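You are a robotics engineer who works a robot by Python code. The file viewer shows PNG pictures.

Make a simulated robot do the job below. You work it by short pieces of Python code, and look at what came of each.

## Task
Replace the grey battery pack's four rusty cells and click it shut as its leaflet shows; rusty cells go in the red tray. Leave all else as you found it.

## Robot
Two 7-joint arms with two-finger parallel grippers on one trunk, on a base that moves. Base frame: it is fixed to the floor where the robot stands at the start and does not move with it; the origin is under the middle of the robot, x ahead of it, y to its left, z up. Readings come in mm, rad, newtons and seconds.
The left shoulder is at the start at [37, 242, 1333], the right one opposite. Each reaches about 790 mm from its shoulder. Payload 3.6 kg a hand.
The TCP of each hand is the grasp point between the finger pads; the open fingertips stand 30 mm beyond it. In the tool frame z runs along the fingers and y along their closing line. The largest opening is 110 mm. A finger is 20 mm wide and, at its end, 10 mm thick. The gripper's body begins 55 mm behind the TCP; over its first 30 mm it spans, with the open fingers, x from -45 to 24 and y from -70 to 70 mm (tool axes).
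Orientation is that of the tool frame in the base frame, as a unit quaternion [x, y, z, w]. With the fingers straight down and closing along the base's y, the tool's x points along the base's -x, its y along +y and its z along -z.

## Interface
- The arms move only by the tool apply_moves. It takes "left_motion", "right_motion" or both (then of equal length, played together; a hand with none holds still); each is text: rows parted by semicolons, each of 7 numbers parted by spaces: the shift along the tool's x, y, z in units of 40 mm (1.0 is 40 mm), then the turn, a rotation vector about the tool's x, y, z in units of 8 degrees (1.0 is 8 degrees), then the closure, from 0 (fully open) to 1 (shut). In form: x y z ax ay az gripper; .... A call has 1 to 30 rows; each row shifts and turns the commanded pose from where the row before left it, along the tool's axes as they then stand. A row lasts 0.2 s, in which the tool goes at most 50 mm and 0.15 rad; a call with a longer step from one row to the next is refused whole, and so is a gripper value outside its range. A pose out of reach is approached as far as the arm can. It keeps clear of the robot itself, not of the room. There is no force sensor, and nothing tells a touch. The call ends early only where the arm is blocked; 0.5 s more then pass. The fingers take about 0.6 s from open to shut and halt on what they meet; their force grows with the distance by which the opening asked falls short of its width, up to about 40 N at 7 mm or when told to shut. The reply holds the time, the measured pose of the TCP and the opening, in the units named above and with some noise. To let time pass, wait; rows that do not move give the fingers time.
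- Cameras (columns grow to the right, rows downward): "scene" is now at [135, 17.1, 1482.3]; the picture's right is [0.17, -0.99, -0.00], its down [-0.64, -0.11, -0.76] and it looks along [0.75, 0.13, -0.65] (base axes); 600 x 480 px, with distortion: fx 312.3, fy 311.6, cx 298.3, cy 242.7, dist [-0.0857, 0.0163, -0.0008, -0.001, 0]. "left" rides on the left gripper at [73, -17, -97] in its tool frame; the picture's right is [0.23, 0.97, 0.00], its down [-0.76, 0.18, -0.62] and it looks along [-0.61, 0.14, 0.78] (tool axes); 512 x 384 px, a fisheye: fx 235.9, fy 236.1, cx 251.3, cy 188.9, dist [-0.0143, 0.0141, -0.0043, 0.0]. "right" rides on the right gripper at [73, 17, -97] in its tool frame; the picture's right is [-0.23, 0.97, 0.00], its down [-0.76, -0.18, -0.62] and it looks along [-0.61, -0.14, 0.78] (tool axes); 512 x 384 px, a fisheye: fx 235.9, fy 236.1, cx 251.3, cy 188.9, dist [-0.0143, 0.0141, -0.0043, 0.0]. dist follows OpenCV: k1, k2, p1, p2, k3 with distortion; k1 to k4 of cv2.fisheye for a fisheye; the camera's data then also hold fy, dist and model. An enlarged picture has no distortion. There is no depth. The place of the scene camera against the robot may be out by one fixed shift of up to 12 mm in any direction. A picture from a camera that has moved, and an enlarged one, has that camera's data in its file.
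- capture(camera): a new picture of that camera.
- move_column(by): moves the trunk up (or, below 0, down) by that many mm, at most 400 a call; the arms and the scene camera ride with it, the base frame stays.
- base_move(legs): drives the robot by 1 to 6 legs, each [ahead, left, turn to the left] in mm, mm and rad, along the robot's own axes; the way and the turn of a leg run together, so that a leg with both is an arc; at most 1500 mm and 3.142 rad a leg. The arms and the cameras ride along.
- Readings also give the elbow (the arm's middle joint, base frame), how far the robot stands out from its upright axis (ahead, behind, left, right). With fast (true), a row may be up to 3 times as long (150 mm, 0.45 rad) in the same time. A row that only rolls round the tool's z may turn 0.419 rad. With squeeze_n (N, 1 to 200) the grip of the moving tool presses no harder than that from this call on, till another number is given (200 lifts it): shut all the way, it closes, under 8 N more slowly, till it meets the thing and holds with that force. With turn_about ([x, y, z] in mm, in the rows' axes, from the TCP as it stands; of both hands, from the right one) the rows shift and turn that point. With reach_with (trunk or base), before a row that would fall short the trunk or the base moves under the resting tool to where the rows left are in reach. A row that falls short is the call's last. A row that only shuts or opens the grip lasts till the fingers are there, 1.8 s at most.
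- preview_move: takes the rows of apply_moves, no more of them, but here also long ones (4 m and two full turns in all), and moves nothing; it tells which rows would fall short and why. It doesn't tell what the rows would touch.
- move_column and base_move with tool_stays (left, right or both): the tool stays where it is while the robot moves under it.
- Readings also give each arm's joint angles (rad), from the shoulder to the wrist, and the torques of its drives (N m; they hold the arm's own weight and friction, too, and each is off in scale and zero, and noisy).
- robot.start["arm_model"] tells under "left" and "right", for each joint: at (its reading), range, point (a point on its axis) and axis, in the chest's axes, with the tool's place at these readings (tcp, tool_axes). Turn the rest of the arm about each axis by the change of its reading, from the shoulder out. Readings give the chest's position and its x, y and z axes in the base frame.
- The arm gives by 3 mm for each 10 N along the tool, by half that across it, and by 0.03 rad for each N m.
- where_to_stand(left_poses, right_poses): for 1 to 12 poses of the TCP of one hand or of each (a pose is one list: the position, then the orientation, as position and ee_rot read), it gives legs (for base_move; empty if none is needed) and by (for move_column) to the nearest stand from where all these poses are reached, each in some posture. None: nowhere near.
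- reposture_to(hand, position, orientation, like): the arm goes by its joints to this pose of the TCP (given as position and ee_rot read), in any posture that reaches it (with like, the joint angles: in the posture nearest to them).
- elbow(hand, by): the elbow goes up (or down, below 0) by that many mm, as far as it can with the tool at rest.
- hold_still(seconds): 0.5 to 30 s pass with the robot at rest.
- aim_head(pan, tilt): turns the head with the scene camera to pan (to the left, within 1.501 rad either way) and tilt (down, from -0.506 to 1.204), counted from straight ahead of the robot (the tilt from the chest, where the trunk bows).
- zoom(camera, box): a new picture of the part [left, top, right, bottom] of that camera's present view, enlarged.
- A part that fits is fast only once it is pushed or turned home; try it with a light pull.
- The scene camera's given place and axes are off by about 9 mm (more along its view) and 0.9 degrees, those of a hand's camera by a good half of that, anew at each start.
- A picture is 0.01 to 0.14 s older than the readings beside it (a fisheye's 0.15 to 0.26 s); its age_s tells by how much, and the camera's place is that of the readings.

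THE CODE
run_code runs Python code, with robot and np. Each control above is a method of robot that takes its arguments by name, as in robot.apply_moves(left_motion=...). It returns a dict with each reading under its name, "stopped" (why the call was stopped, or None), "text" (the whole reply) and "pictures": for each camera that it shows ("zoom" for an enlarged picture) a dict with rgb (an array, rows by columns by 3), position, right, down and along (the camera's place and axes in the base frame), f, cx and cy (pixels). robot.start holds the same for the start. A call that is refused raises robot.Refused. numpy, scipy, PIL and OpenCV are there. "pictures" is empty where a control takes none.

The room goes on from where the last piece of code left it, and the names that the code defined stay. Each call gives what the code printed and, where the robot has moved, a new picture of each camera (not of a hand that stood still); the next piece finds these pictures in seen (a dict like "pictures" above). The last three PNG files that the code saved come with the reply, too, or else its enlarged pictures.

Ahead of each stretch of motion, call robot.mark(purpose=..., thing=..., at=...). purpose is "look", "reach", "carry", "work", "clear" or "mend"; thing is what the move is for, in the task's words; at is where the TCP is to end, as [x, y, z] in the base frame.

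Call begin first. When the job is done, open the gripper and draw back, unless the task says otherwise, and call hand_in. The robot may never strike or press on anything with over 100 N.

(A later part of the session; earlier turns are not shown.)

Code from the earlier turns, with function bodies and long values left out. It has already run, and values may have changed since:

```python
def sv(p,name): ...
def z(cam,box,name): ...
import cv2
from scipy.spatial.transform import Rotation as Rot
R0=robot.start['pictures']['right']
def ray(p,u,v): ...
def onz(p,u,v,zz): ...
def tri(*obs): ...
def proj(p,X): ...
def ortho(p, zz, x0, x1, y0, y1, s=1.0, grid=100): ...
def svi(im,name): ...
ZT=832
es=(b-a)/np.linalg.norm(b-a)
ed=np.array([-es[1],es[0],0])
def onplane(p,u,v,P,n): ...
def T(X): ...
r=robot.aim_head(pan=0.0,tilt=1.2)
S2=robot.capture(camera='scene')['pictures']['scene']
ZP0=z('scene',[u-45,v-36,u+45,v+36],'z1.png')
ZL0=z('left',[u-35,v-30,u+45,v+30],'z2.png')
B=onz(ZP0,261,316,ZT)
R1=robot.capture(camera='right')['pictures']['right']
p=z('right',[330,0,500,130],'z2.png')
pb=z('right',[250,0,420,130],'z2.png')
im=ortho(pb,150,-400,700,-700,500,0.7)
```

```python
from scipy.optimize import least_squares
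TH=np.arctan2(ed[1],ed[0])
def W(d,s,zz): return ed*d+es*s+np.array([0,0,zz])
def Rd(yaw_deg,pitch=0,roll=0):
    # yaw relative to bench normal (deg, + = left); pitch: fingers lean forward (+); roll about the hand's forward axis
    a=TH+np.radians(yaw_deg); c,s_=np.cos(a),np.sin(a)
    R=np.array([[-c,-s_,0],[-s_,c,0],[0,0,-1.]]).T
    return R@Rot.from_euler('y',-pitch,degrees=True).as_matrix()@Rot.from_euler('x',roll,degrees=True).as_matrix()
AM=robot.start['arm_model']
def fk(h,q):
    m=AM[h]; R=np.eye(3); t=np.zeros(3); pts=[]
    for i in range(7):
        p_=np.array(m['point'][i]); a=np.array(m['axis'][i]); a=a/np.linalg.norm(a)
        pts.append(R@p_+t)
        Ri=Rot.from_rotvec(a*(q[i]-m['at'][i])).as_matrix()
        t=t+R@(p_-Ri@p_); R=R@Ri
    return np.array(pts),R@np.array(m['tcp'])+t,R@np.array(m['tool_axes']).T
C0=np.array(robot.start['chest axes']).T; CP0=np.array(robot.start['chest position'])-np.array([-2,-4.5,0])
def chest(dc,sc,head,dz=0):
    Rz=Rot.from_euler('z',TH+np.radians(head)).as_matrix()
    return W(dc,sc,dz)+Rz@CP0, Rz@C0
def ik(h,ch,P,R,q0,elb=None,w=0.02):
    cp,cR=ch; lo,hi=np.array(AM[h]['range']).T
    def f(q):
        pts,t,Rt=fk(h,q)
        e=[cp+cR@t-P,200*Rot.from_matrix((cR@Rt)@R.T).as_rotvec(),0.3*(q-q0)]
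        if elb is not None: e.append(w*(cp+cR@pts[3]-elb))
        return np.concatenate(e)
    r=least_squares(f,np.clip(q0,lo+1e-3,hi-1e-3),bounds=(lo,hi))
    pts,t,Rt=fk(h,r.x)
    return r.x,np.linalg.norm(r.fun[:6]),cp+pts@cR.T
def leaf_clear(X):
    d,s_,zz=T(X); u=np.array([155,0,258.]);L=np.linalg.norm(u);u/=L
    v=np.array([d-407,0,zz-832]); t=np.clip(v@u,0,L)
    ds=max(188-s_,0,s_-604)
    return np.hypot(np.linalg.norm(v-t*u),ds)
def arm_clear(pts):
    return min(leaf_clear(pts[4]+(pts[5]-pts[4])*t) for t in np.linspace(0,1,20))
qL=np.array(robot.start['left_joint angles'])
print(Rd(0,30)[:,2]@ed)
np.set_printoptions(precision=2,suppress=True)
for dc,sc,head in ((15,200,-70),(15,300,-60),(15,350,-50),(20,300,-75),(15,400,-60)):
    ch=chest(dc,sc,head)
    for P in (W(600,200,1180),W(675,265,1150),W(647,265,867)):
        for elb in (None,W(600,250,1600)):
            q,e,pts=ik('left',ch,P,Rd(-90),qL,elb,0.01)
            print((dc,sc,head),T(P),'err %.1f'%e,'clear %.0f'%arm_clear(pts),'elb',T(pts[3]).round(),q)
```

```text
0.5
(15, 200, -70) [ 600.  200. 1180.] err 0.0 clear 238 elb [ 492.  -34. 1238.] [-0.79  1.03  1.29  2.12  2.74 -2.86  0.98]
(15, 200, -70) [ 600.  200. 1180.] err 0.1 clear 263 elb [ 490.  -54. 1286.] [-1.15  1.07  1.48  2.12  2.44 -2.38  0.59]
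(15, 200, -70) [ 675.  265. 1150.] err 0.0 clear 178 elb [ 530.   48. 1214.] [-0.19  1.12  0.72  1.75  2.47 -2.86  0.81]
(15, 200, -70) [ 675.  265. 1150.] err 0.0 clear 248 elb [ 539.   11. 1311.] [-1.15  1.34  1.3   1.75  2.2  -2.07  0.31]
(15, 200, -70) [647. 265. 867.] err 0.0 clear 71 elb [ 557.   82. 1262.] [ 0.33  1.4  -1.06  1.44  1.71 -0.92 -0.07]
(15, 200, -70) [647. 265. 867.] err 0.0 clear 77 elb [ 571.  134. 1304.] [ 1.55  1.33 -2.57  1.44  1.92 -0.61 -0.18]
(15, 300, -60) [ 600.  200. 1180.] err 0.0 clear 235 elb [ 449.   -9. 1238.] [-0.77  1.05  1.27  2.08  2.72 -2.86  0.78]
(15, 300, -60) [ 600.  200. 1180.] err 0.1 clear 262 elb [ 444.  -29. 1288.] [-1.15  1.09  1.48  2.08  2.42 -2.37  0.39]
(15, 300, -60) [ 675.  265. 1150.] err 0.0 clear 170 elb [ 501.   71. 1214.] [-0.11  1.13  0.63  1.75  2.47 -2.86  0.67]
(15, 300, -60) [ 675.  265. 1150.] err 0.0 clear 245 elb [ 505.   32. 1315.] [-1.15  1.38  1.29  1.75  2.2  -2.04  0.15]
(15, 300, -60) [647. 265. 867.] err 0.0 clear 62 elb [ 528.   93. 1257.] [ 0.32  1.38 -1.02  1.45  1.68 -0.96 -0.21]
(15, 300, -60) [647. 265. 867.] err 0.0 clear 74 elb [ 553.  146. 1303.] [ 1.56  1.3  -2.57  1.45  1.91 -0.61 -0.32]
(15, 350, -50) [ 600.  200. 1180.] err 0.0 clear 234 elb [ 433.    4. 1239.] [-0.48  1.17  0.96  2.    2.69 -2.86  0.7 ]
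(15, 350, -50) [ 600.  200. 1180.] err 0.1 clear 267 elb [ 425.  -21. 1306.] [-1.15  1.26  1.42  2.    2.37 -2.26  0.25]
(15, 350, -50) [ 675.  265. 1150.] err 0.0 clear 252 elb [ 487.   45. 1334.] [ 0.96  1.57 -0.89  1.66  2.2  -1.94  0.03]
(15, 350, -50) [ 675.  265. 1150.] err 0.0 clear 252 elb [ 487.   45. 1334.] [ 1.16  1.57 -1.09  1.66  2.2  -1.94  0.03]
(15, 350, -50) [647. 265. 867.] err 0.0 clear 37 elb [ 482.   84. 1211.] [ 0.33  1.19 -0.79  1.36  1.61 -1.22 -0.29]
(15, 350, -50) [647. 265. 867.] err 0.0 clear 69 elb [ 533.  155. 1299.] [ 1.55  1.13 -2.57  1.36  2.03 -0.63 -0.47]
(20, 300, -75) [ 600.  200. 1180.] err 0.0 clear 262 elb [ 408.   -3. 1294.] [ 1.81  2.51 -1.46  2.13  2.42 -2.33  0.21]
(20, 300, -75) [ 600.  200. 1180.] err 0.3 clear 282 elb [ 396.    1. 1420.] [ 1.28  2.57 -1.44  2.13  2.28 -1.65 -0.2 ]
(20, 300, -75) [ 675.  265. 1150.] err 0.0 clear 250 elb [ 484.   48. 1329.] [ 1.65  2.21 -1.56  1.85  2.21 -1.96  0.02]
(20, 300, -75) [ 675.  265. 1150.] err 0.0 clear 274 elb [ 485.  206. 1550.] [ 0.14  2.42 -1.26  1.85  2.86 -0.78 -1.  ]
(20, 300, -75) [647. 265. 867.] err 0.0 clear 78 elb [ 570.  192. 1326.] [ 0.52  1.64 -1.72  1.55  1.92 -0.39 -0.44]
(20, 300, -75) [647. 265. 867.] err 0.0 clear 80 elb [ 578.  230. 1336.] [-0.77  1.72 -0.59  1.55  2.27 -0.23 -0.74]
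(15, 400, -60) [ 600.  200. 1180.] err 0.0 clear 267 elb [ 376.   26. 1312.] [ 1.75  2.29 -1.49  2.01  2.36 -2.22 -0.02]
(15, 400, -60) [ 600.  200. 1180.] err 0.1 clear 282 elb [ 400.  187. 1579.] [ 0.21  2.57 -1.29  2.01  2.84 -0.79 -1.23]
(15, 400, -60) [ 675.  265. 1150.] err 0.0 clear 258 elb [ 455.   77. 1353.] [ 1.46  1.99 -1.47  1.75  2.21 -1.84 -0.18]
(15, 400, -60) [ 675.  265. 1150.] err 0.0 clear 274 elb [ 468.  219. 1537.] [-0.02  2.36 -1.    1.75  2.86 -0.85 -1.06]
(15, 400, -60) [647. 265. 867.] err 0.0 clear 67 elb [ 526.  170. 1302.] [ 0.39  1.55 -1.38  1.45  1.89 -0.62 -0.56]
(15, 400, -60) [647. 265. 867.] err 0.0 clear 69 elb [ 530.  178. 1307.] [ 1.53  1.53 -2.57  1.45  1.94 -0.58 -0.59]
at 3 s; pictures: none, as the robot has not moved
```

```python
from scipy.spatial.transform import Slerp
ST={k:v for k,v in r.items()}
CMD={}
def upd(r):
    for k,v in r.items():
        if k!='pictures': ST[k]=v
    return r
def meas(h): return np.array(ST[h+'_position'],float),Rot.from_quat(ST[h+'_ee_rot']).as_matrix()
def sync(h):
    p_,R_=meas(h); g=CMD[h][2] if h in CMD else ST[h+'_gripper_width']; CMD[h]=(p_,R_,g)
for h in ('left','right'):
    sync(h); CMD[h]=(CMD[h][0],CMD[h][1],110.)
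def plan(h,wps,v=40,w=0.13,blend=30,nmin=2,n=None):
    """wps: list of (pos,R or None,opening or None); returns list of poses, one a row"""
    P=[CMD[h][0]];Rs=[CMD[h][1]];G=[CMD[h][2]]
    for wp in wps:
        wp=tuple(wp)+(None,)*(3-len(wp))
        P.append(P[-1] if wp[0] is None else np.array(wp[0],float));Rs.append(Rs[-1] if wp[1] is None else wp[1]);G.append(G[-1] if wp[2] is None else wp[2])
    P=np.array(P);RR=Rot.from_matrix(np.array(Rs))
    seg=[max(np.linalg.norm(P[i+1]-P[i])/v,(RR[i].inv()*RR[i+1]).magnitude()/w,1e-3) for i in range(len(P)-1)]
    tt=np.r_[0,np.cumsum(seg)];sl=Slerp(tt,RR)
    def lin(t): return np.array([np.interp(t,tt,P[:,k]) for k in range(3)])
    def pos(t):
        for i in range(1,len(P)-1):
            b=min(blend/max(np.linalg.norm(P[i]-P[i-1]),1e-6)*seg[i-1],0.45*seg[i-1]);c=min(blend/max(np.linalg.norm(P[i+1]-P[i]),1e-6)*seg[i],0.45*seg[i])
            if tt[i]-b<t<tt[i]+c:
                u=(t-tt[i]+b)/(b+c); return (1-u)**2*lin(tt[i]-b)+2*u*(1-u)*P[i]+u*u*lin(tt[i]+c)
        return lin(t)
    N=n or max(nmin,int(np.ceil(tt[-1]+(1.0 if tt[-1]>1.5 else 0))))
    wts=np.ones(N)
    if N>=3: wts[0]=wts[-1]=0.5
    ts=np.cumsum(wts)/wts.sum()*tt[-1]; ts[-1]=tt[-1]
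    return [(pos(t),sl(min(t,tt[-1])).as_matrix(),float(np.interp(t,tt,G))) for t in ts]
def rows(h,poses):
    p0,R0_,_=CMD[h];out=[]
    for p1,R1_,g in poses:
        d=R0_.T@(p1-p0)/40; a=np.degrees(Rot.from_matrix(R0_.T@R1_).as_rotvec())/8
        out.append(' '.join('%.5f'%x for x in (*d,*a,min(1,max(0,1-g/110)))));p0,R0_=p1,R1_
    return '; '.join(out)
def rep(h):
    p_,R_=meas(h);c=CMD[h]
    print(h,'t=%.1f'%ST['time_s'],'at',T(p_).round(1),'err',(T(p_)-T(c[0])).round(1),'rot',np.degrees(Rot.from_matrix(R_@c[1].T).as_rotvec()).round(2),'w',ST[h+'_gripper_width'],'elb',T(ST[h+'_elbow']).round(),'q',ST[h+'_joint angles'],'stop',ST['stopped'])
def run(d,quiet=False,**kw):
    N=max(len(x) for x in d.values())
    d={h:x+[x[-1]]*(N-len(x)) for h,x in d.items()}
    for i in range(0,N,30):
        r=upd(robot.apply_moves(**{h+'_motion':rows(h,x[i:i+30]) for h,x in d.items()},**kw))
        for h,x in d.items(): CMD[h]=x[i:i+30][-1]
        if r['stopped']:
            print('STOPPED',r['stopped'])
            for h in d: rep(h); sync(h)
            return r
    if not quiet:
        for h in d: rep(h)
    return r
def go(h,wps,v=40,w=0.13,blend=30,hold=0,quiet=False,**kw):
    x=plan(h,wps,v,w,blend); return run({h:x+[x[-1]]*hold},quiet,**kw)
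def prev(h,wps,**kw):
    x=plan(h,wps,**kw); print(len(x),robot.preview_move(**{h+'_motion':rows(h,x[:30])})['text'])
def stand():
    x,y,a=ST['robot x, y, heading']; return T([x,y,0])[0],T([x,y,0])[1],np.degrees(a-TH)
print(stand())
prev('left',[(W(590,70,1150),Rd(-50),90)])
pb=z('right',[40,0,260,140],'z1.png')
svi(np.clip(pb['rgb']*1.6,0,255).astype('uint8'),'z1.png')
print([onz(pb,*uv,0).round() for uv in ((0,0),(256,0),(511,0),(0,256))])
```

```text
(np.float64(-3.5520478487916054), np.float64(3.410711960851419), np.float64(-22.31498025589301))
6 every row is in reach
[array([ -522., -1540.,     0.]), array([-388., -961.,    0.]), array([-254., -383.,    0.]), array([ -243., -2172.,     0.])]
at 3 s; pictures: scene, z1.png
```

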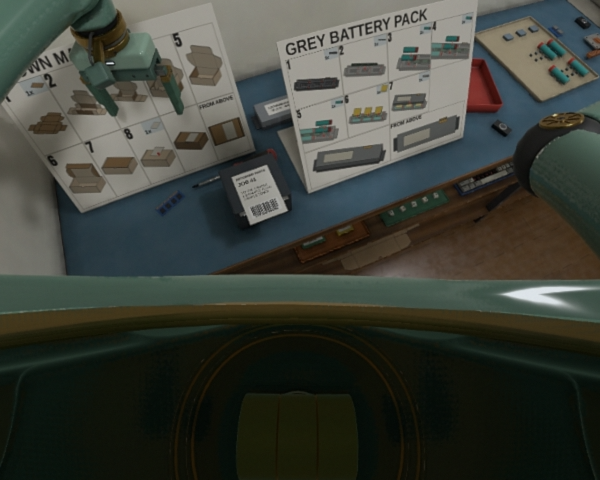

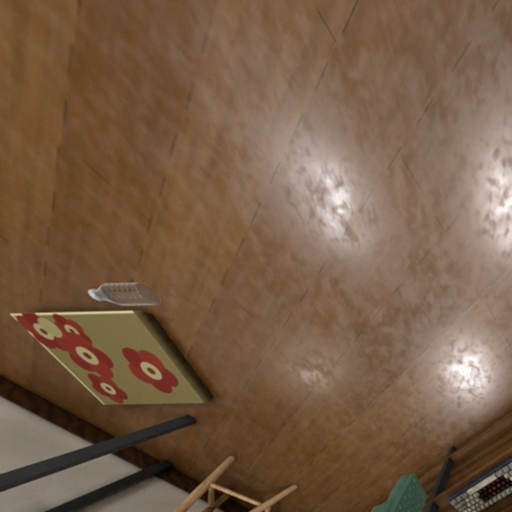

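```python
print('bottle',T(onz(pb,158,300,0)),'box',T(onz(pb,145,312,0)),'stool',T(onz(pb,233,458,0)),T(onz(pb,296,487,0)))
robot.mark(purpose='reach',thing='grey battery pack',at=list(W(647,265,867)))
go('left',[(W(590,70,1150),Rd(-50),90)],v=45)
L1=robot.capture(camera='left')['pictures']['left']
u,v=proj(L1,[W(647,265,850)])[0];print(u,v)
ZL1=z('left',[u-70,v-60,u+70,v+60],'z1.png')
```

```text
bottle [-699.6  1628.46    0.  ] box [-718.17 1715.13    0.  ] stool [-271.3  2161.94    0.  ] [  25.51 2078.08    0.  ]
left t=4.7 at [ 590.    70.1 1148.5] err [ 0.   0.1 -1.5] rot [ 0.11 -0.03  0.03] w 90.0 elb [ 427. -154. 1264.] q [1.333, 0.281, -0.962, 1.101, 1.986, -2.419, 1.093] stop None
190.08583672083333 158.00663897152484
at 5 s; pictures: scene, left, z1.png
```

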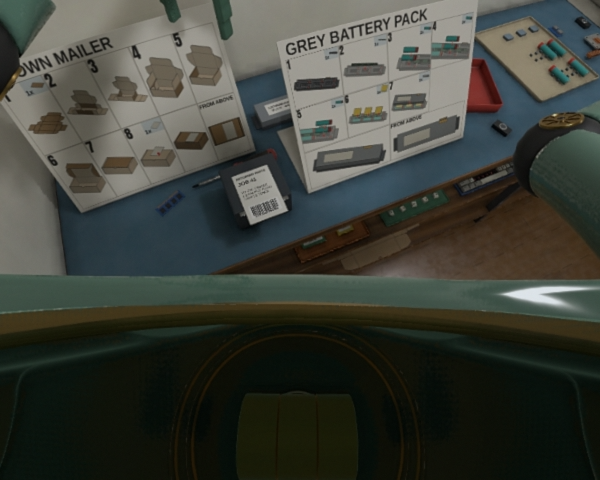

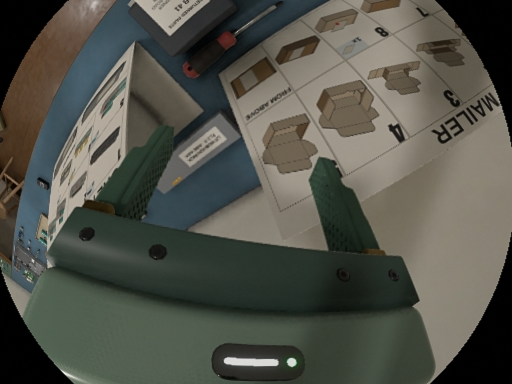

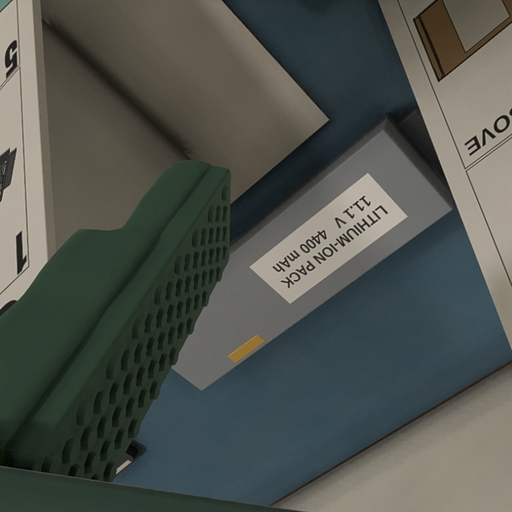

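```python
def tT(*o):
    X,e=tri(*o); return T(X).round(1),e
print('FR',tT((ZL1,201,390),(ZL0,292,298)))
print('labelNR',tT((ZL1,250,265),(ZL0,386,206)))
print('NL',tT((ZL1,384,129),(ZP0,253,264)))
print('FL',tT((ZL1,452,208),(ZP0,198,152)))
print('plate',tT((ZL1,329,120),(ZP0,350,325)))
print('leaf BL',tT((L1,136,42),(S2,309,193)))
for zz in (857,):
    print([T(onz(ZL1,*uv,zz)).round(1) for uv in ((384,129),(452,208),(201,390))])
print('leaf edge',T(onplane(ZL1,48,250,W(0,188,0),es)),T(onplane(ZL1,41,10,W(0,188,0),es)))
print('wall',T(onz(ZL1,275,503,ZT)),T(onz(ZL1,511,362,ZT)))
dc,sc,hd=stand()
a=ST['robot x, y, heading'][2]; dv=W(8-dc,190-sc,0); leg=[dv[0]*np.cos(a)+dv[1]*np.sin(a),-dv[0]*np.sin(a)+dv[1]*np.cos(a),0]
print(leg,np.radians(-70-hd))
q=np.array(ST['left_joint angles'])
for st in ((4,100,-22),(8,190,-22),(8,190,-45),(8,190,-70)):
    q,e,pts=ik('left',chest(*st),W(590,70,1150),Rd(-50),q); print(st,round(e,1),T(pts[3]).round(),q)
for P in (W(680,265,1150),W(670,265,1000),W(647,265,867)):
    q,e,pts=ik('left',chest(*st),P,Rd(-90),q); print(st,round(e,1),T(pts[3]).round(),q,arm_clear(pts))
```

```text
FR (array([680.4, 389.2, 843.2]), [1.8, 1.8])
labelNR (array([629.6, 280.3, 847.9]), [1.1, 1.1])
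NL (array([611.7, 154.6, 864.3]), [3.3, 3.3])
FL (array([668.4, 153.3, 865.7]), [3.2, 3.2])
plate (array([595.1, 184.8, 836.7]), [3.0, 3.0])
leaf BL (array([408.7, 190.4, 832.8]), [2.9, 2.9])
[array([612.5, 153.6, 857. ]), array([670.6, 152.9, 857. ]), array([673.6, 377.4, 857. ])]
leaf edge [ 538.2   188.   1059.78] [485.17 188.   962.96]
wall [802.16 448.57 832.  ] [799.03 201.38 832.  ]
[np.float64(81.53450875791681), np.float64(-168.22941509160137), 0] -0.832260598413171
(4, 100, -22) 0.0 [ 433. -158. 1256.] [ 1.27  0.59 -0.97  1.42  2.15 -2.45  1.14]
(8, 190, -22) 0.0 [ 415. -144. 1255.] [ 1.18  0.84 -0.9   1.59  2.21 -2.44  1.05]
(8, 190, -45) 0.0 [ 435. -174. 1346.] [ 1.14  1.66 -1.1   1.97  2.2  -1.87  0.83]
(8, 190, -70) 0.0 [ 390. -136. 1378.] [ 1.42  2.44 -1.52  2.12  2.18 -1.72  0.55]
(8, 190, -70) 0.0 [ 538.   13. 1341.] [ 1.48  1.74 -1.44  1.68  2.2  -1.9   0.2 ] 262.4770236735812
(8, 190, -70) 0.0 [ 549.   41. 1327.] [ 1.27  1.64 -1.72  1.61  1.93 -1.26 -0.03] 147.14348187982125
(8, 190, -70) 0.0 [ 558.  101. 1278.] [ 1.01  1.38 -1.84  1.4   1.82 -0.8  -0.13] 73.33262730567137
at 5 s; pictures: none, as the robot has not moved
```

```python
q=np.array(ST['left_joint angles'])
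for st in ((8,190,-22),(8,190,-35),(8,190,-50),(8,190,-70)):
    q,e,pts=ik('left',chest(*st),W(601,257,1150),Rd(-50),q); print(st,round(e,1),T(pts[3]).round(),q)
r=upd(robot.base_move(legs=[[float(leg[0]),float(leg[1]),0]])); print(stand(),r['stopped']); sync('left'); rep('left')
dc,sc,hd=stand()
if not r['stopped'] and dc<20:
    r=upd(robot.base_move(legs=[[0,0,float(np.radians(-70-hd))]],tool_stays='left')); print(stand(),r['stopped']); sync('left'); sync('right'); rep('left'); print(r['text'])
```

```text
(8, 190, -22) 0.0 [ 437.   31. 1264.] [ 1.33  0.28 -0.96  1.1   1.98 -2.42  1.08]
(8, 190, -35) 0.0 [ 486.    3. 1261.] [ 1.27  0.69 -0.98  1.46  2.16 -2.4   1.28]
(8, 190, -50) 0.0 [ 521.  -15. 1281.] [ 1.11  1.17 -0.91  1.77  2.23 -2.25  1.32]
(8, 190, -70) 0.0 [ 519.  -19. 1369.] [ 1.23  1.88 -1.26  2.03  2.19 -1.76  1.05]
(np.float64(17.61821373823776), np.float64(187.34526560517557), np.float64(-22.08579713784068)) None
left t=7.0 at [ 603.1  257.3 1149. ] err [0. 0. 0.] rot [0. 0. 0.] w 90.0 elb [ 438.   31. 1264.] q [1.332, 0.283, -0.96, 1.107, 1.984, -2.416, 1.094] stop None
(np.float64(12.934071535374743), np.float64(185.32565875646526), np.float64(-69.92777303126442)) None
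left t=14.0 at [ 602.9  257.7 1147.6] err [0. 0. 0.] rot [0. 0. 0.] w 90.0 elb [ 516.  -12. 1405.] q [0.864, 1.929, -1.009, 2.023, 2.189, -1.578, 0.967] stop None
time_s: 14.0
left_position: [655.6, -10.8, 1147.6]
left_ee_rot: [0.238, 0.971, 0.0, 0.0]
left_gripper_width: 90.0
left_joint angles: [0.864, 1.929, -1.009, 2.023, 2.189, -1.578, 0.967]
left_joint torques: [5.45, 11.46, 7.45, -0.48, -0.05, -0.12, 0.03]
left_elbow: [473.0, 205.8, 1404.8]
right_position: [-77.0, -816.8, 1051.6]
right_ee_rot: [0.405, 0.915, -0.001, -0.001]
right_gripper_width: 110.1
right_joint angles: [1.005, 0.054, 1.189, 1.56, 0.035, -2.452, -0.431]
right_joint torques: [14.83, 3.97, -7.44, 2.29, 0.01, -0.22, -0.1]
right_elbow: [69.5, -576.8, 1163.1]
trunk travel left (down, up): [-448.0, 315.0]
robot x, y, heading: [82.0, -166.7, -0.833]
stands out: [427.0, 315.0, 609.0, 624.0]
chest position: [94.0, -181.8, 1334.1]
chest axes: [[0.671, -0.7399, -0.048], [0.7408, 0.6718, 0.0], [0.0323, -0.0355, 0.9988]]
head pan, tilt: [0.0, 1.201]
at 14 s; pictures: scene, right, left
```

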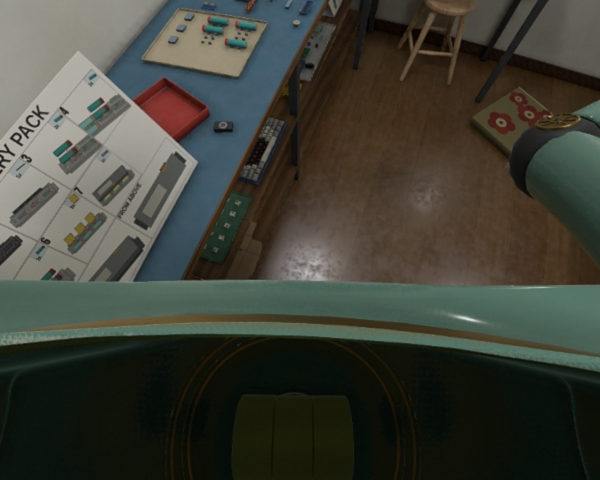

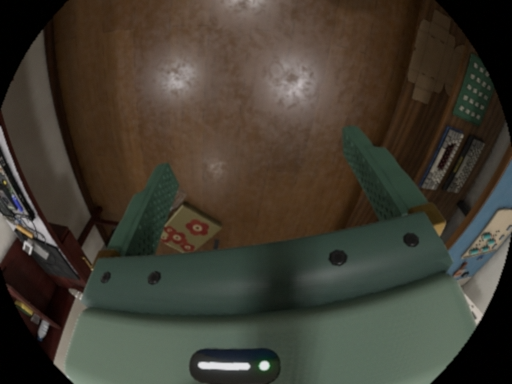

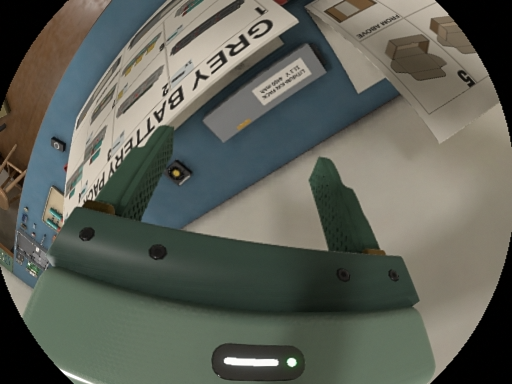

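```python
L2=seen['left'];S3=seen['scene']
ZL2=z('left',[190,10,340,160],'z1.png')
ZL2b=z('left',[230,0,330,70],'z2.png')
ZS3=z('scene',[120,0,280,150],'z3.png')
```

```text
at 14 s; pictures: z1.png, z2.png, z3.png
```

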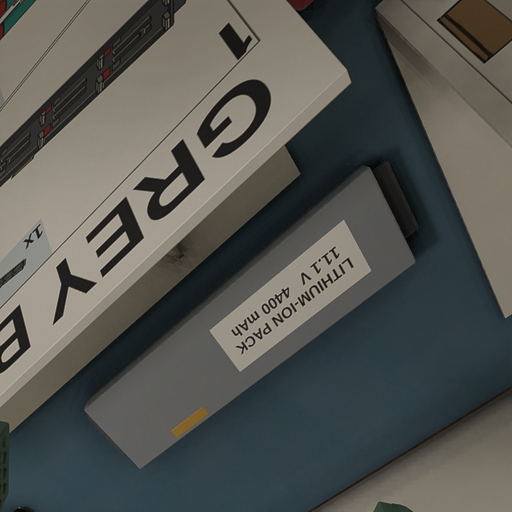

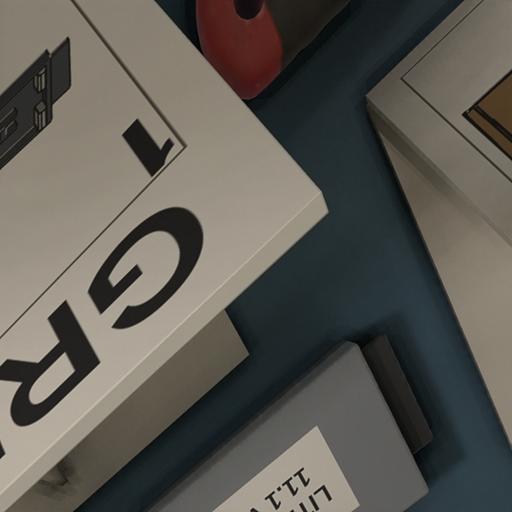

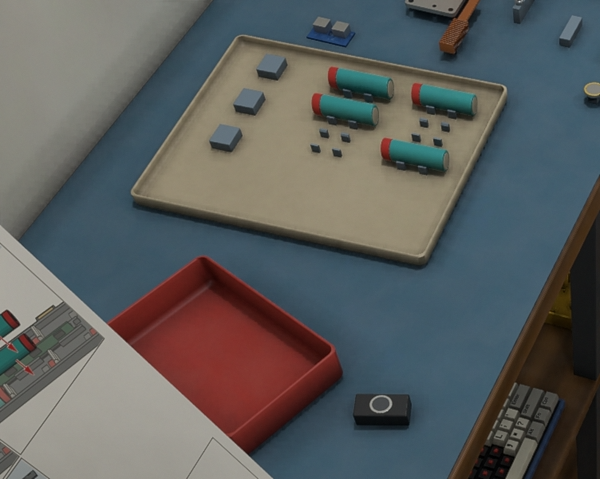

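```python
print('FR',tT((ZL1,201,390),(ZL2,140,468)))
print('NR',tT((ZL0,196,216),(ZL2,84,408)))
print('labelNR',tT((ZL1,250,265),(ZL2,209,332)))
print('NL',tT((ZL1,384,129),(ZL2,369,168)))
print('FL',tT((ZL1,452,208),(ZL2,416,261)))
print('plate',tT((ZL1,329,120),(ZL2,300,175)))
print('leaf TL',tT((ZL2b,321,193),(S2,277,41)), T(onplane(ZL2b,328,211,W(0,188,0),es)))
for zz in (857,860):
    print([T(onz(ZL2,*uv,zz)).round(1) for uv in ((369,168),(416,261),(140,468),(84,408))])
print('wall',T(onz(ZL2,315,509,ZT)),T(onz(ZL2,511,390,ZT)))
print('tray',[T(onz(ZS3,*uv,ZT+8)).round() for uv in ((132,194),(426,260),(507,88),(239,36))])
print('red',[T(onz(ZS3,*uv,ZT+25)).round() for uv in ((201,257),(336,347),(232,434))])
print('black',T(onz(ZS3,381,405,ZT+12)))
print('edge',T(onz(ZS3,450,472,ZT)),T(onz(ZS3,598,178,ZT)))
print('cells',[T(onz(ZS3,*uv,ZT+14)).round() for uv in ((382,148),(447,160),(313,103),(376,115),(329,77),(391,89),(412,93),(476,105))])
```

```text
FR (array([671.6, 371.2, 864. ]), [0.5, 0.5])
NR (array([617.4, 376.5, 853.1]), [0.7, 0.7])
labelNR (array([627. , 274.8, 857.1]), [0.7, 0.7])
NL (array([611.8, 153.2, 858.2]), [0.4, 0.4])
FL (array([668.8, 151.6, 860.8]), [0.4, 0.4])
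plate (array([594.9, 183.4, 832.1]), [0.2, 0.2])
leaf TL (array([ 552.4,  188.1, 1101.1]), [0.7, 0.7]) [ 554.46  188.   1103.82]
[array([611.7, 153.1, 857. ]), array([669.6, 151.1, 857. ]), array([674.5, 374.1, 857. ]), array([616. , 375.1, 857. ])]
[array([611.2, 153.5, 860. ]), array([668.7, 151.6, 860. ]), array([673.5, 372.9, 860. ]), array([615.4, 373.8, 860. ])]
wall [799.78 291.6  832.  ] [797.3  126.02 832.  ]
tray [array([736., 875., 840.]), array([438., 893., 840.]), array([ 457., 1138.,  840.]), array([ 752., 1118.,  840.])]
red [array([617., 810., 857.]), array([458., 757., 857.]), array([497., 645., 857.])]
black [403.28 723.14 844.  ]
edge [326.67 687.79 832.  ] [ 330.02 1057.37  832.  ]
cells [array([ 534., 1007.,  846.]), array([ 468., 1013.,  846.]), array([ 626., 1043.,  846.]), array([ 560., 1048.,  846.]), array([ 629., 1083.,  846.]), array([ 562., 1088.,  846.]), array([ 540., 1090.,  846.]), array([ 473., 1095.,  846.])]
at 14 s; pictures: none, as the robot has not moved
```

```python
def leaf_clear(X):
    d,s_,zz=T(X); u=np.array([149,0,270.]);L=np.linalg.norm(u);u/=L
    v=np.array([d-407,0,zz-832]); t=np.clip(v@u,0,L)
    ds=max(188-s_,0,s_-604)
    return np.hypot(np.linalg.norm(v-t*u),ds)
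def armpts(h):
    pts,t,Rt=fk(h,np.array(ST[h+'_joint angles'])); cR=np.array(ST['chest axes']).T
    return np.array(ST['chest position'])+pts@cR.T
CMD['left']=(CMD['left'][0],Rd(-50),90.)
wps=[(W(665,263,1130),Rd(-80),80),(W(660,263,1050),Rd(-88.9),78),(W(650,263,940),Rd(-88.9),78)]
prev('left',wps+[(W(643,263,868),)],v=35)
go('left',wps,v=35)
print('forearm clear',arm_clear(armpts('left')))
L3=robot.capture(camera='left')['pictures']['left']
```

```text
13 every row is in reach
left t=16.7 at [648.9 261.6 940.1] err [-1.1 -1.4  0.1] rot [ 0.03 -0.16  0.27] w 78.0 elb [ 554.   58. 1311.] q [0.723, 1.557, -1.351, 1.593, 1.815, -1.044, 0.002] stop None
forearm clear 96.77464502380938
at 17 s; pictures: scene, left
```

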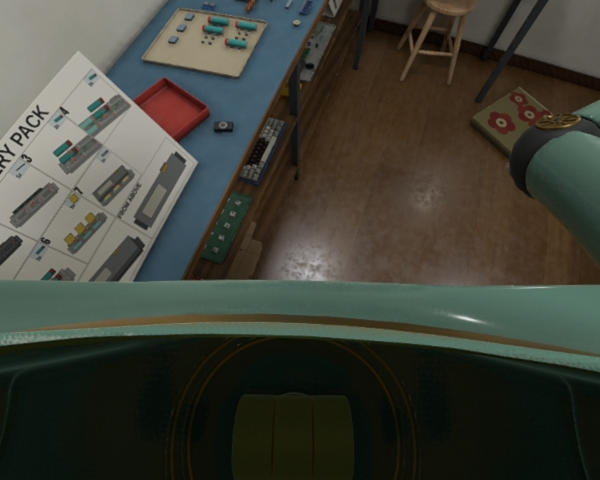

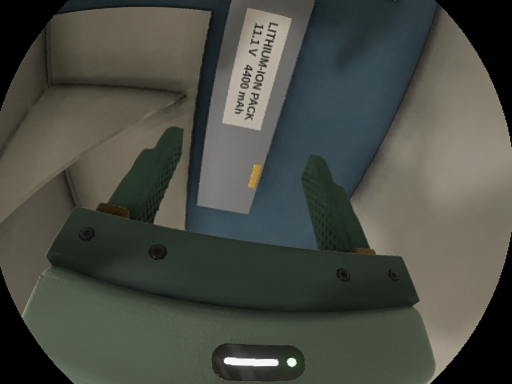

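```python
def toolp(h):
    return meas(h)
ZL3=z('left',[150,100,350,250],'z1.png')
ZL3b=z('left',[190,0,330,130],'z2.png')
TP={'L3':meas('left')}
def ovl(p,pts,name,col=(255,0,0),lines=False,im=None):
    im=np.ascontiguousarray(p['rgb']).astype('uint8').copy() if im is None else im
    uv=proj(p,np.array(pts))
    for a in uv: cv2.circle(im,(int(round(a[0])),int(round(a[1]))),2,col,-1)
    if lines: cv2.polylines(im,[uv.round().astype('int32')],True,col,1)
    if name: svi(im,name)
    return im
P_,R_=meas('left'); wv=ST['left_gripper_width']
tips=[P_+R_@np.array([x,y*wv/2,zz]) for x in (-10,10) for y in (-1,1) for zz in (30,0)]
im=ovl(ZL3,tips,None)
ovl(ZL3,[W(611.5,153,859),W(669,151.5,859),W(674,373,859),W(615.7,374.5,859)],'z1.png',(0,255,0),im=im)
ovl(ZL3b,[W(611.5,153,859),W(669,151.5,859),W(674,373,859),W(615.7,374.5,859)],'z2.png',(0,255,0));
```

```text
at 17 s; pictures: z1.png, z2.png
```

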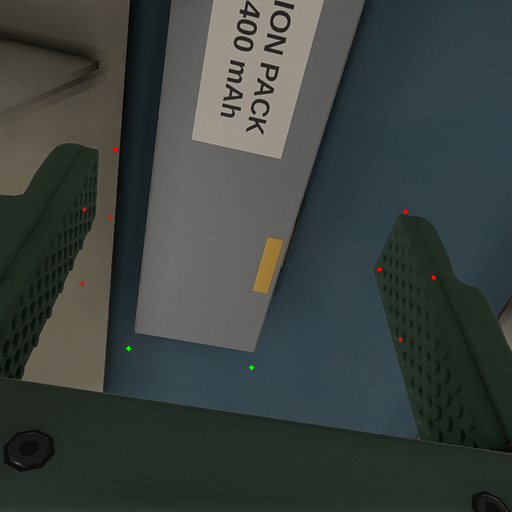

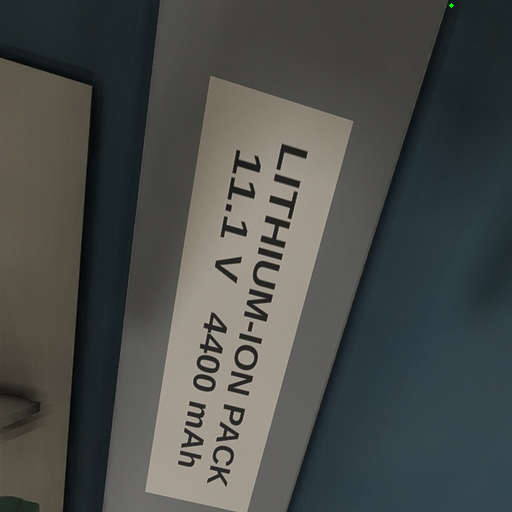

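```python
def sub(p,u,v,win=4):
    g=cv2.cvtColor(np.ascontiguousarray(p['rgb']).astype('uint8'),cv2.COLOR_RGB2GRAY)
    c=cv2.cornerSubPix(g,np.array([[[u,v]]],'float32'),(win,win),(-1,-1),(3,50,1e-3))[0,0]
    return (float(c[0]),float(c[1])) if np.hypot(c[0]-u,c[1]-v)<3 else (u,v)
CAL={'left':np.zeros(6),'right':np.zeros(6),'scene':np.zeros(6)}
def fix(p,c,off=None):
    Rm=np.array([p['right'],p['down'],p['along']]).T
    U,_,Vt=np.linalg.svd(Rm);Rm=U@Vt
    pos=np.array(p['position'])+Rm@c[:3]; R2=Rm@Rot.from_rotvec(np.radians(c[3:])).as_matrix()
    if off is not None:
        Rz=Rot.from_euler('z',off[2],degrees=True).as_matrix(); pos=Rz@pos+np.array([off[0],off[1],0]); R2=Rz@R2
    q=dict(p); q.update(position=pos,right=R2[:,0],down=R2[:,1],along=R2[:,2]); return q
OBS=[]  # (name,pic,cam,stance,u,v)
def add(p,cam,stn,refine=True,**f):
    for k,(u,v) in f.items():
        if refine: u,v=sub(p,u,v)
        OBS.append((k,p,cam,stn,u,v))
add(ZL0,'left',0,lNR=(386,206),NR=(196,216),FR=(292,298))
add(ZL1,'left',0,lNL=(367,174),lFL=(407,217),lNR=(250,265),lFR=(290,304),FR=(201,390),plate=(329,120))
add(ZL2,'left',1,lNL=(344,220),lFL=(371,269),lNR=(209,332),lFR=(240,372),NR=(84,408),FR=(140,468),plate=(300,175))
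add(ZL3,'left',1,lNR=(192,139),lFR=(281,158),NR=(135,333),FR=(254,352))
add(ZL3b,'left',1,lNL=(210,76),lFL=(353,122),lNR=(145,492),plate=(93,86))
def BA(obs,ref,extra=None,sig_off=(3,3,0.3),verbose=True):
    names=sorted({o[0] for o in obs});cams=sorted({o[2] for o in obs});sts=sorted({o[3] for o in obs}-{ref})
    X0=[]
    for n_ in names:
        oo=[(o[1],o[4],o[5]) for o in obs if o[0]==n_]
        X0.append(tri(*oo)[0] if len({tuple(np.round(o[0]['position'],-1)) for o in oo})>1 else onz(*oo[0],850))
    x0=np.r_[np.concatenate([CAL[c] for c in cams]),np.zeros(3*len(sts)),np.ravel(X0)]
    def un(x):
        C={c:x[6*i:6*i+6] for i,c in enumerate(cams)};k=6*len(cams)
        O={s_:x[k+3*i:k+3*i+3] for i,s_ in enumerate(sts)};k+=3*len(sts)
        return C,O,dict(zip(names,x[k:].reshape(-1,3)))
    def f(x):
        C,O,X=un(x);e=[];cache={}
        for n_,p,c,s_,u,v in obs:
            if id(p) not in cache: cache[id(p)]=fix(p,C[c],O.get(s_))
            q=cache[id(p)]; e.append((proj(q,X[n_])[0]-[u,v])/(0.7+p['f']*0.001))
        for c in cams: e.append(C[c]/(np.array([3,3,3,.35,.35,.35])*(1.7 if c=='scene' else 1)))
        for s_ in sts: e.append(O[s_]/np.array(sig_off))
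        if extra: e.append(np.atleast_1d(extra(C,O,X)))
        return np.concatenate(e)
    r_=least_squares(f,x0,loss='soft_l1');C,O,X=un(r_.x)
    J=r_.jac;sd=np.sqrt(np.diag(np.linalg.pinv(J.T@J)))
    if verbose:
        print('rms',np.sqrt(np.mean(r_.fun[:2*len(obs)]**2)).round(2),'max',np.abs(r_.fun[:2*len(obs)]).max().round(1),obs[int(np.abs(r_.fun[:2*len(obs)]).argmax())//2][0])
        for i,c in enumerate(cams): print(c,C[c],'sd',sd[6*i:6*i+6])
        print('off',O)
        for n_ in names: print(n_,T(X[n_]).round(1))
    return C,O,X
C,O,X=BA(OBS,1)
q=fix(ZL3,C['left']); ovl(q,tips,'z1.png');
```

```text
rms 0.2 max 0.6 FR
left [ 2.32 -1.04 -0.81  0.34  0.23  0.19] sd [2.41 2.44 2.72 0.29 0.29 0.27]
off {0: array([-2.95,  1.86,  0.39])}
FR [678.8 374.9 841.8]
NR [618.7 375.6 842.5]
lFL [661.2 168.  844.6]
lFR [663.4 269.5 844.4]
lNL [626.6 168.9 844.8]
lNR [629.  270.5 843.8]
plate [595.8 175.8 815.9]
at 17 s; pictures: z1.png
```

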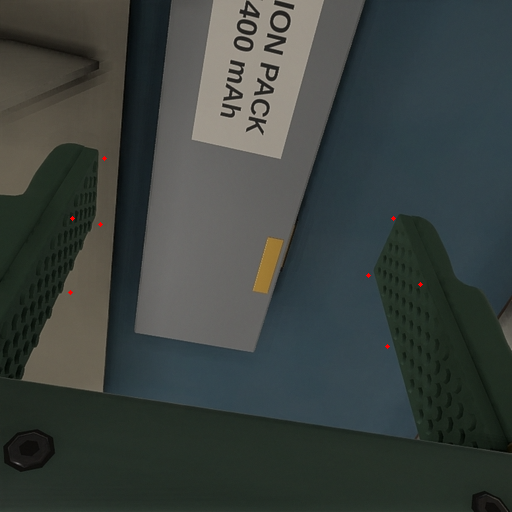

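```python
CAL['left']=C['left'].copy()
r=upd(robot.aim_head(pan=1.0,tilt=0.7))
S4=robot.capture(camera='scene')['pictures']['scene']
print(proj(S4,[W(555,188,1100),W(555,604,1100)]))
```

```text
[[217.09 260.06]
 [425.2  229.09]]
at 18 s; pictures: scene
```

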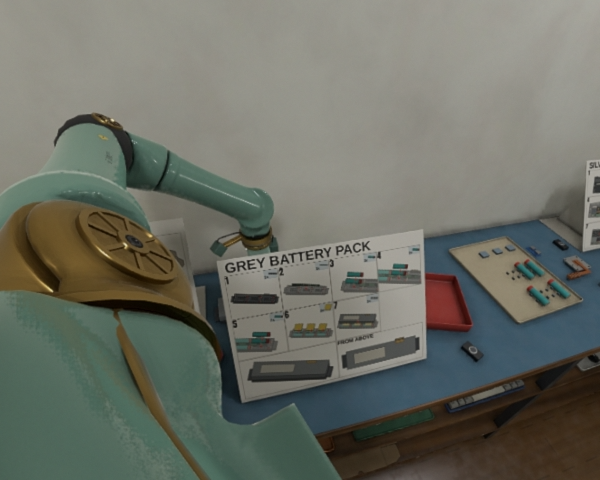

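```python
u,v=sub(S4,217,261); print(u,v)
print('leaf TL',tT((fix(ZL2b,CAL['left']),321,193),(S4,u,v)))
print('BL,BR',T(onz(S4,242,403,816)),T(onz(S4,426,358,816)))
ch=(np.array(ST['chest position']),np.array(ST['chest axes']).T)
q,e,pts=ik('left',ch,W(646,263,853),Rd(-88.9),np.array(ST['left_joint angles']));print(e,T(pts[3]),q,arm_clear(pts))
z('scene',[226,275,286,323],'z1.png')
z('scene',[328,255,424,300],'z2.png')
z('scene',[282,303,386,345],'z3.png');
```

```text
217 261
leaf TL (array([ 552.7,  185.6, 1100.4]), [2.1, 2.1])
BL,BR [415.42 185.44 816.  ] [421.21 615.48 816.  ]
0.00027496260868415393 [ 551.81   90.4  1255.35] [ 0.62  1.35 -1.4   1.35  1.76 -0.87 -0.1 ] 68.06446083736763
at 18 s; pictures: z1.png, z2.png, z3.png
```

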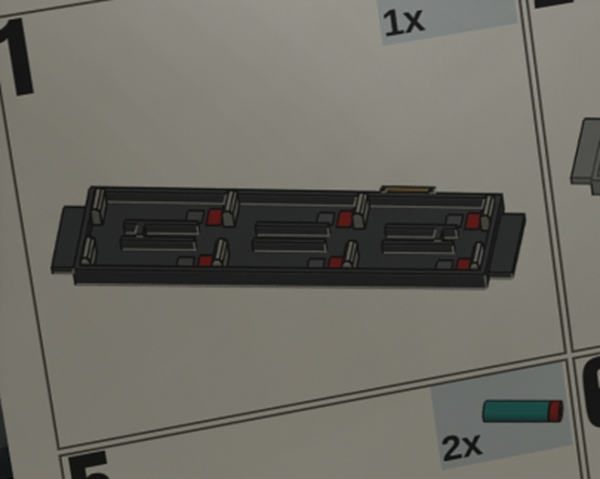

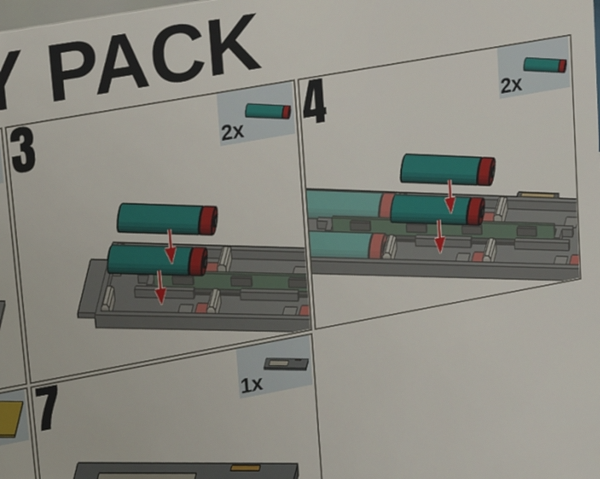

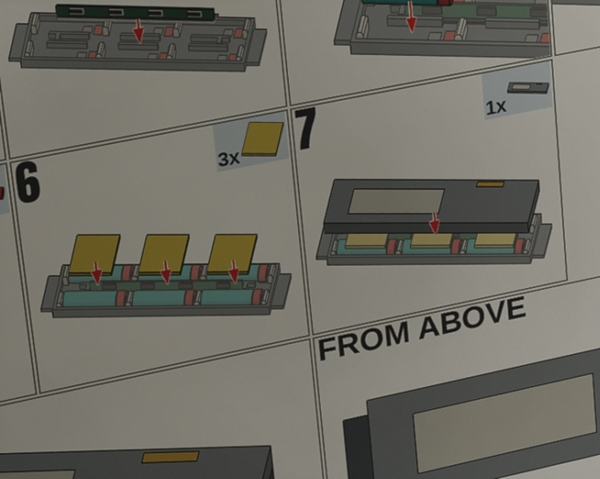

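```python
q2=fix(ZL2,CAL['left']); c4=[onz(q2,369,168,844),onz(q2,416,261,844),X['FR'],X['NR']]
print([T(c).round(1) for c in c4]); PC0=np.mean(c4,0); print(T(PC0))
dc_,sc_,_=T(PC0)
go('left',[(W(dc_+1,sc_,900),Rd(-88.7),78),(W(dc_,sc_,854),Rd(-88.7),78)],v=25)
ZL4=z('left',[150,100,350,250],'z1.png'); TP['L4']=meas('left')
```

```text
[array([613.7, 145.2, 844. ]), array([673.6, 143.2, 844. ]), array([678.8, 374.9, 841.8]), array([618.7, 375.6, 842.5])]
[646.22 259.72 843.07]
left t=19.9 at [645.9 259.3 854.8] err [-0.3 -0.4  0.8] rot [ 0.03 -0.16 -0.09] w 78.0 elb [ 552.   85. 1259.] q [0.616, 1.367, -1.398, 1.37, 1.754, -0.857, -0.098] stop None
at 20 s; pictures: scene, left, z1.png
```

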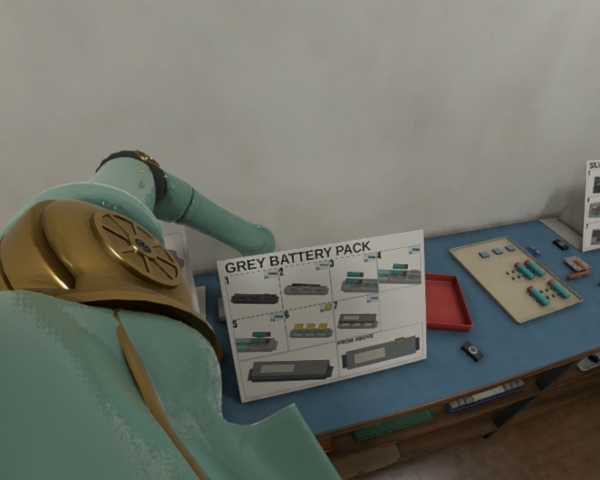

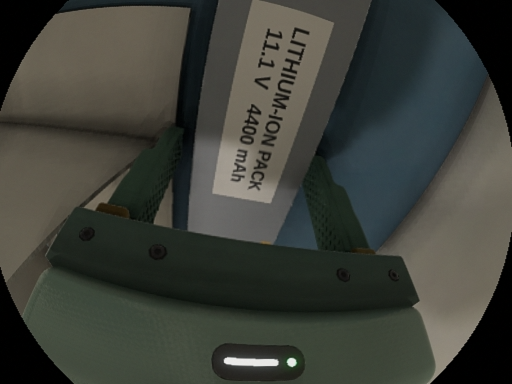

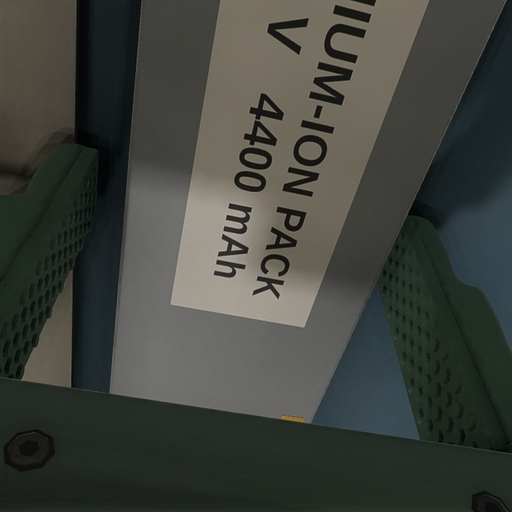

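```python
ZL4b=z('left',[170,0,350,110],'z2.png')
ZL4c=z('left',[130,110,210,190],'z1.png')
ZL4d=z('left',[280,135,360,215],'z3.png')
```

```text
at 20 s; pictures: z2.png, z1.png, z3.png
```

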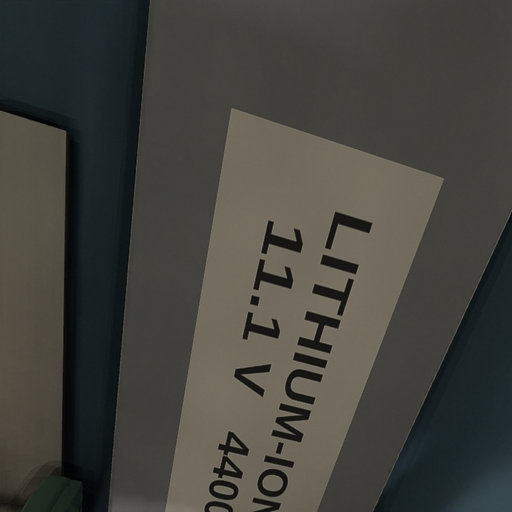

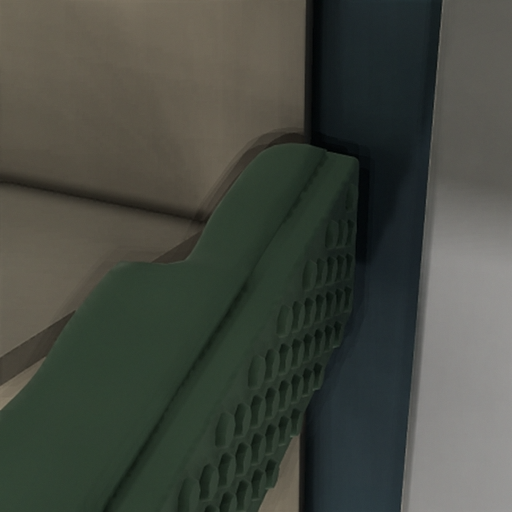

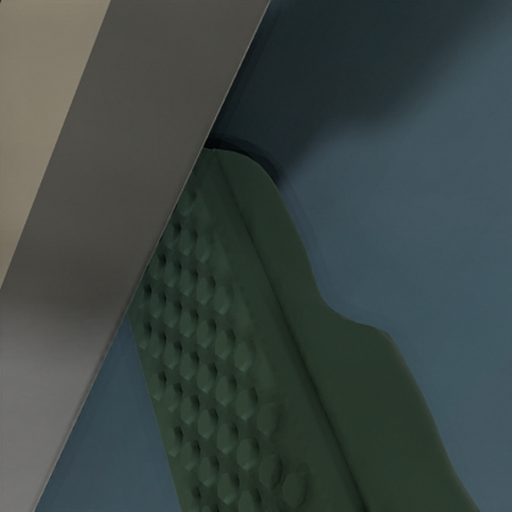

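```python
add(ZL4,'left',1,lNR=(171,304),lFR=(304,327))
add(ZL4b,'left',1,lNL=(232,108),lFL=(444,179),plate=(67,130))
C,O,X=BA(OBS,1)
def intool(p,u,v,tp,y):
    P_,R_=tp; return R_.T@(onplane(p,u,v,P_+R_[:,1]*y,R_[:,1])-P_)
for c in (np.zeros(6),C['left']):
    print(intool(fix(ZL4c,c),358,158,TP['L4'],-39),intool(fix(ZL4c,c),352,315,TP['L4'],-39),intool(fix(ZL3,c),402,214,TP['L3'],39),intool(fix(ZL3,c),374,270,TP['L3'],39))
```

```text
rms 1.36 max 7.2 lNR
left [ 4.71 -1.62 -1.19 -0.25  0.24 -0.01] sd [1.43 2.39 2.79 0.1  0.25 0.22]
off {0: array([-2.23, -0.01,  0.31])}
FR [681.5 374.1 846.4]
NR [621.8 375.1 846.4]
lFL [662.6 169.6 853.9]
lFR [664.7 267.3 855.3]
lNL [629.  170.3 851.8]
lNR [631.5 269.3 850.4]
plate [598.8 177.5 823.9]
[ 21.04 -39.     6.43] [  4.   -39.     7.09] [ 8.25 39.   31.06] [-12.61  39.    32.82]
[ 12.19 -39.    29.28] [ -8.76 -39.    30.31] [16.55 39.   19.54] [-2.42 39.   20.94]
at 20 s; pictures: none, as the robot has not moved
```

```python
def resid(obs,C,O,X):
    for n_,p,c,s_,u,v in obs: print(n_,s_,T(p['position']).round(),(round(u,1),round(v,1)),(proj(fix(p,C[c],O.get(s_)),X[n_])[0]-[u,v]).round(1),p['f'],p['cx'],p['cy'])
resid(OBS,C,O,X)
for p in (ZL3,ZL4,ZL4b): print(p['position'],p['right']*100,p['down']*100,p['along']*100)
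```

```text
lNR 0 [ 494.  -74. 1143.] (385.1, 206.4) [-2.2  2.9] 664.0 1008.1 272.7
NR 0 [ 494.  -74. 1143.] (195.6, 215.3) [ 0.8 -0.2] 664.0 1008.1 272.7
FR 0 [ 494.  -74. 1143.] (289.8, 298.6) [-0.3 -0.2] 664.0 1008.1 272.7
lNL 0 [ 531.   27. 1246.] (367.4, 172.4) [-0.5 -0.2] 728.3 483.3 372.3
lFL 0 [ 531.   27. 1246.] (407.3, 216.1) [-1.6  0.6] 728.3 483.3 372.3
lNR 0 [ 531.   27. 1246.] (248.8, 266.5) [ 1.8 -2.2] 728.3 483.3 372.3
lFR 0 [ 531.   27. 1246.] (289.5, 303.4) [ 0.6 -0.2] 728.3 483.3 372.3
FR 0 [ 531.   27. 1246.] (200.9, 390.5) [ 2.7 -3.4] 728.3 483.3 372.3
plate 0 [ 531.   27. 1246.] (328.9, 119.3) [-0.6  0.2] 728.3 483.3 372.3
lNL 1 [ 543.  213. 1245.] (343.3, 219.2) [-0.   0.3] 571.4 207.7 582.3
lFL 1 [ 543.  213. 1245.] (371.1, 270.1) [-0.2  0.9] 571.4 207.7 582.3
lNR 1 [ 543.  213. 1245.] (208.7, 330.3) [ 0.9 -1.4] 571.4 207.7 582.3
lFR 1 [ 543.  213. 1245.] (239.5, 371.4) [ 1.7 -0.8] 571.4 207.7 582.3
NR 1 [ 543.  213. 1245.] (83.3, 409.2) [ 0.1 -0.7] 571.4 207.7 582.3
FR 1 [ 543.  213. 1245.] (139.4, 468.6) [-0.6 -0.8] 571.4 207.7 582.3
plate 1 [ 543.  213. 1245.] (300.3, 173.4) [-0.5  0.7] 571.4 207.7 582.3
lNR 1 [ 631.  190. 1038.] (191.2, 138.9) [-0.6  1.6] 535.5 259.7 293.8
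lFR 1 [ 631.  190. 1038.] (280.0, 158.6) [0.  3.9] 535.5 259.7 293.8
NR 1 [ 631.  190. 1038.] (134.5, 332.1) [-0.2  1.6] 535.5 259.7 293.8
FR 1 [ 631.  190. 1038.] (252.8, 351.8) [0.6 1.7] 535.5 259.7 293.8
lNL 1 [ 631.  190. 1038.] (210.3, 75.0) [ 0.2 -0.3] 609.1 222.6 667.3
lFL 1 [ 631.  190. 1038.] (353.1, 121.0) [2.5 0.6] 609.1 222.6 667.3
lNR 1 [ 631.  190. 1038.] (144.7, 491.1) [-0.7  1.7] 609.1 222.6 667.3
plate 1 [ 631.  190. 1038.] (91.9, 85.7) [-2.6 -0.3] 609.1 222.6 667.3
lNR 1 [627. 187. 953.] (169.9, 303.8) [ 0.9 -8.9] 535.5 259.7 293.8
lFR 1 [627. 187. 953.] (303.4, 327.2) [-0.3 -0.3] 535.5 259.7 293.8
lNL 1 [627. 187. 953.] (231.2, 107.4) [-0.1  0.1] 480.2 227.3 611.4
lFL 1 [627. 187. 953.] (443.9, 178.2) [-0.7 -0.7] 480.2 227.3 611.4
plate 1 [627. 187. 953.] (65.6, 130.5) [ 1.  -0.1] 480.2 227.3 611.4
[ 655.8   62.8 1037.8] [80.28 59.62  0.23] [ 46.44 -62.77  62.48] [ 37.4  -50.06 -78.07]
[651.2  64.3 953.2] [80.33 59.56  0.23] [ 46.39 -62.81  62.48] [ 37.37 -50.08 -78.08]
[651.2  64.3 953.2] [80.33 59.56  0.23] [ 46.39 -62.81  62.48] [ 37.37 -50.08 -78.08]
at 20 s; pictures: none, as the robot has not moved
```

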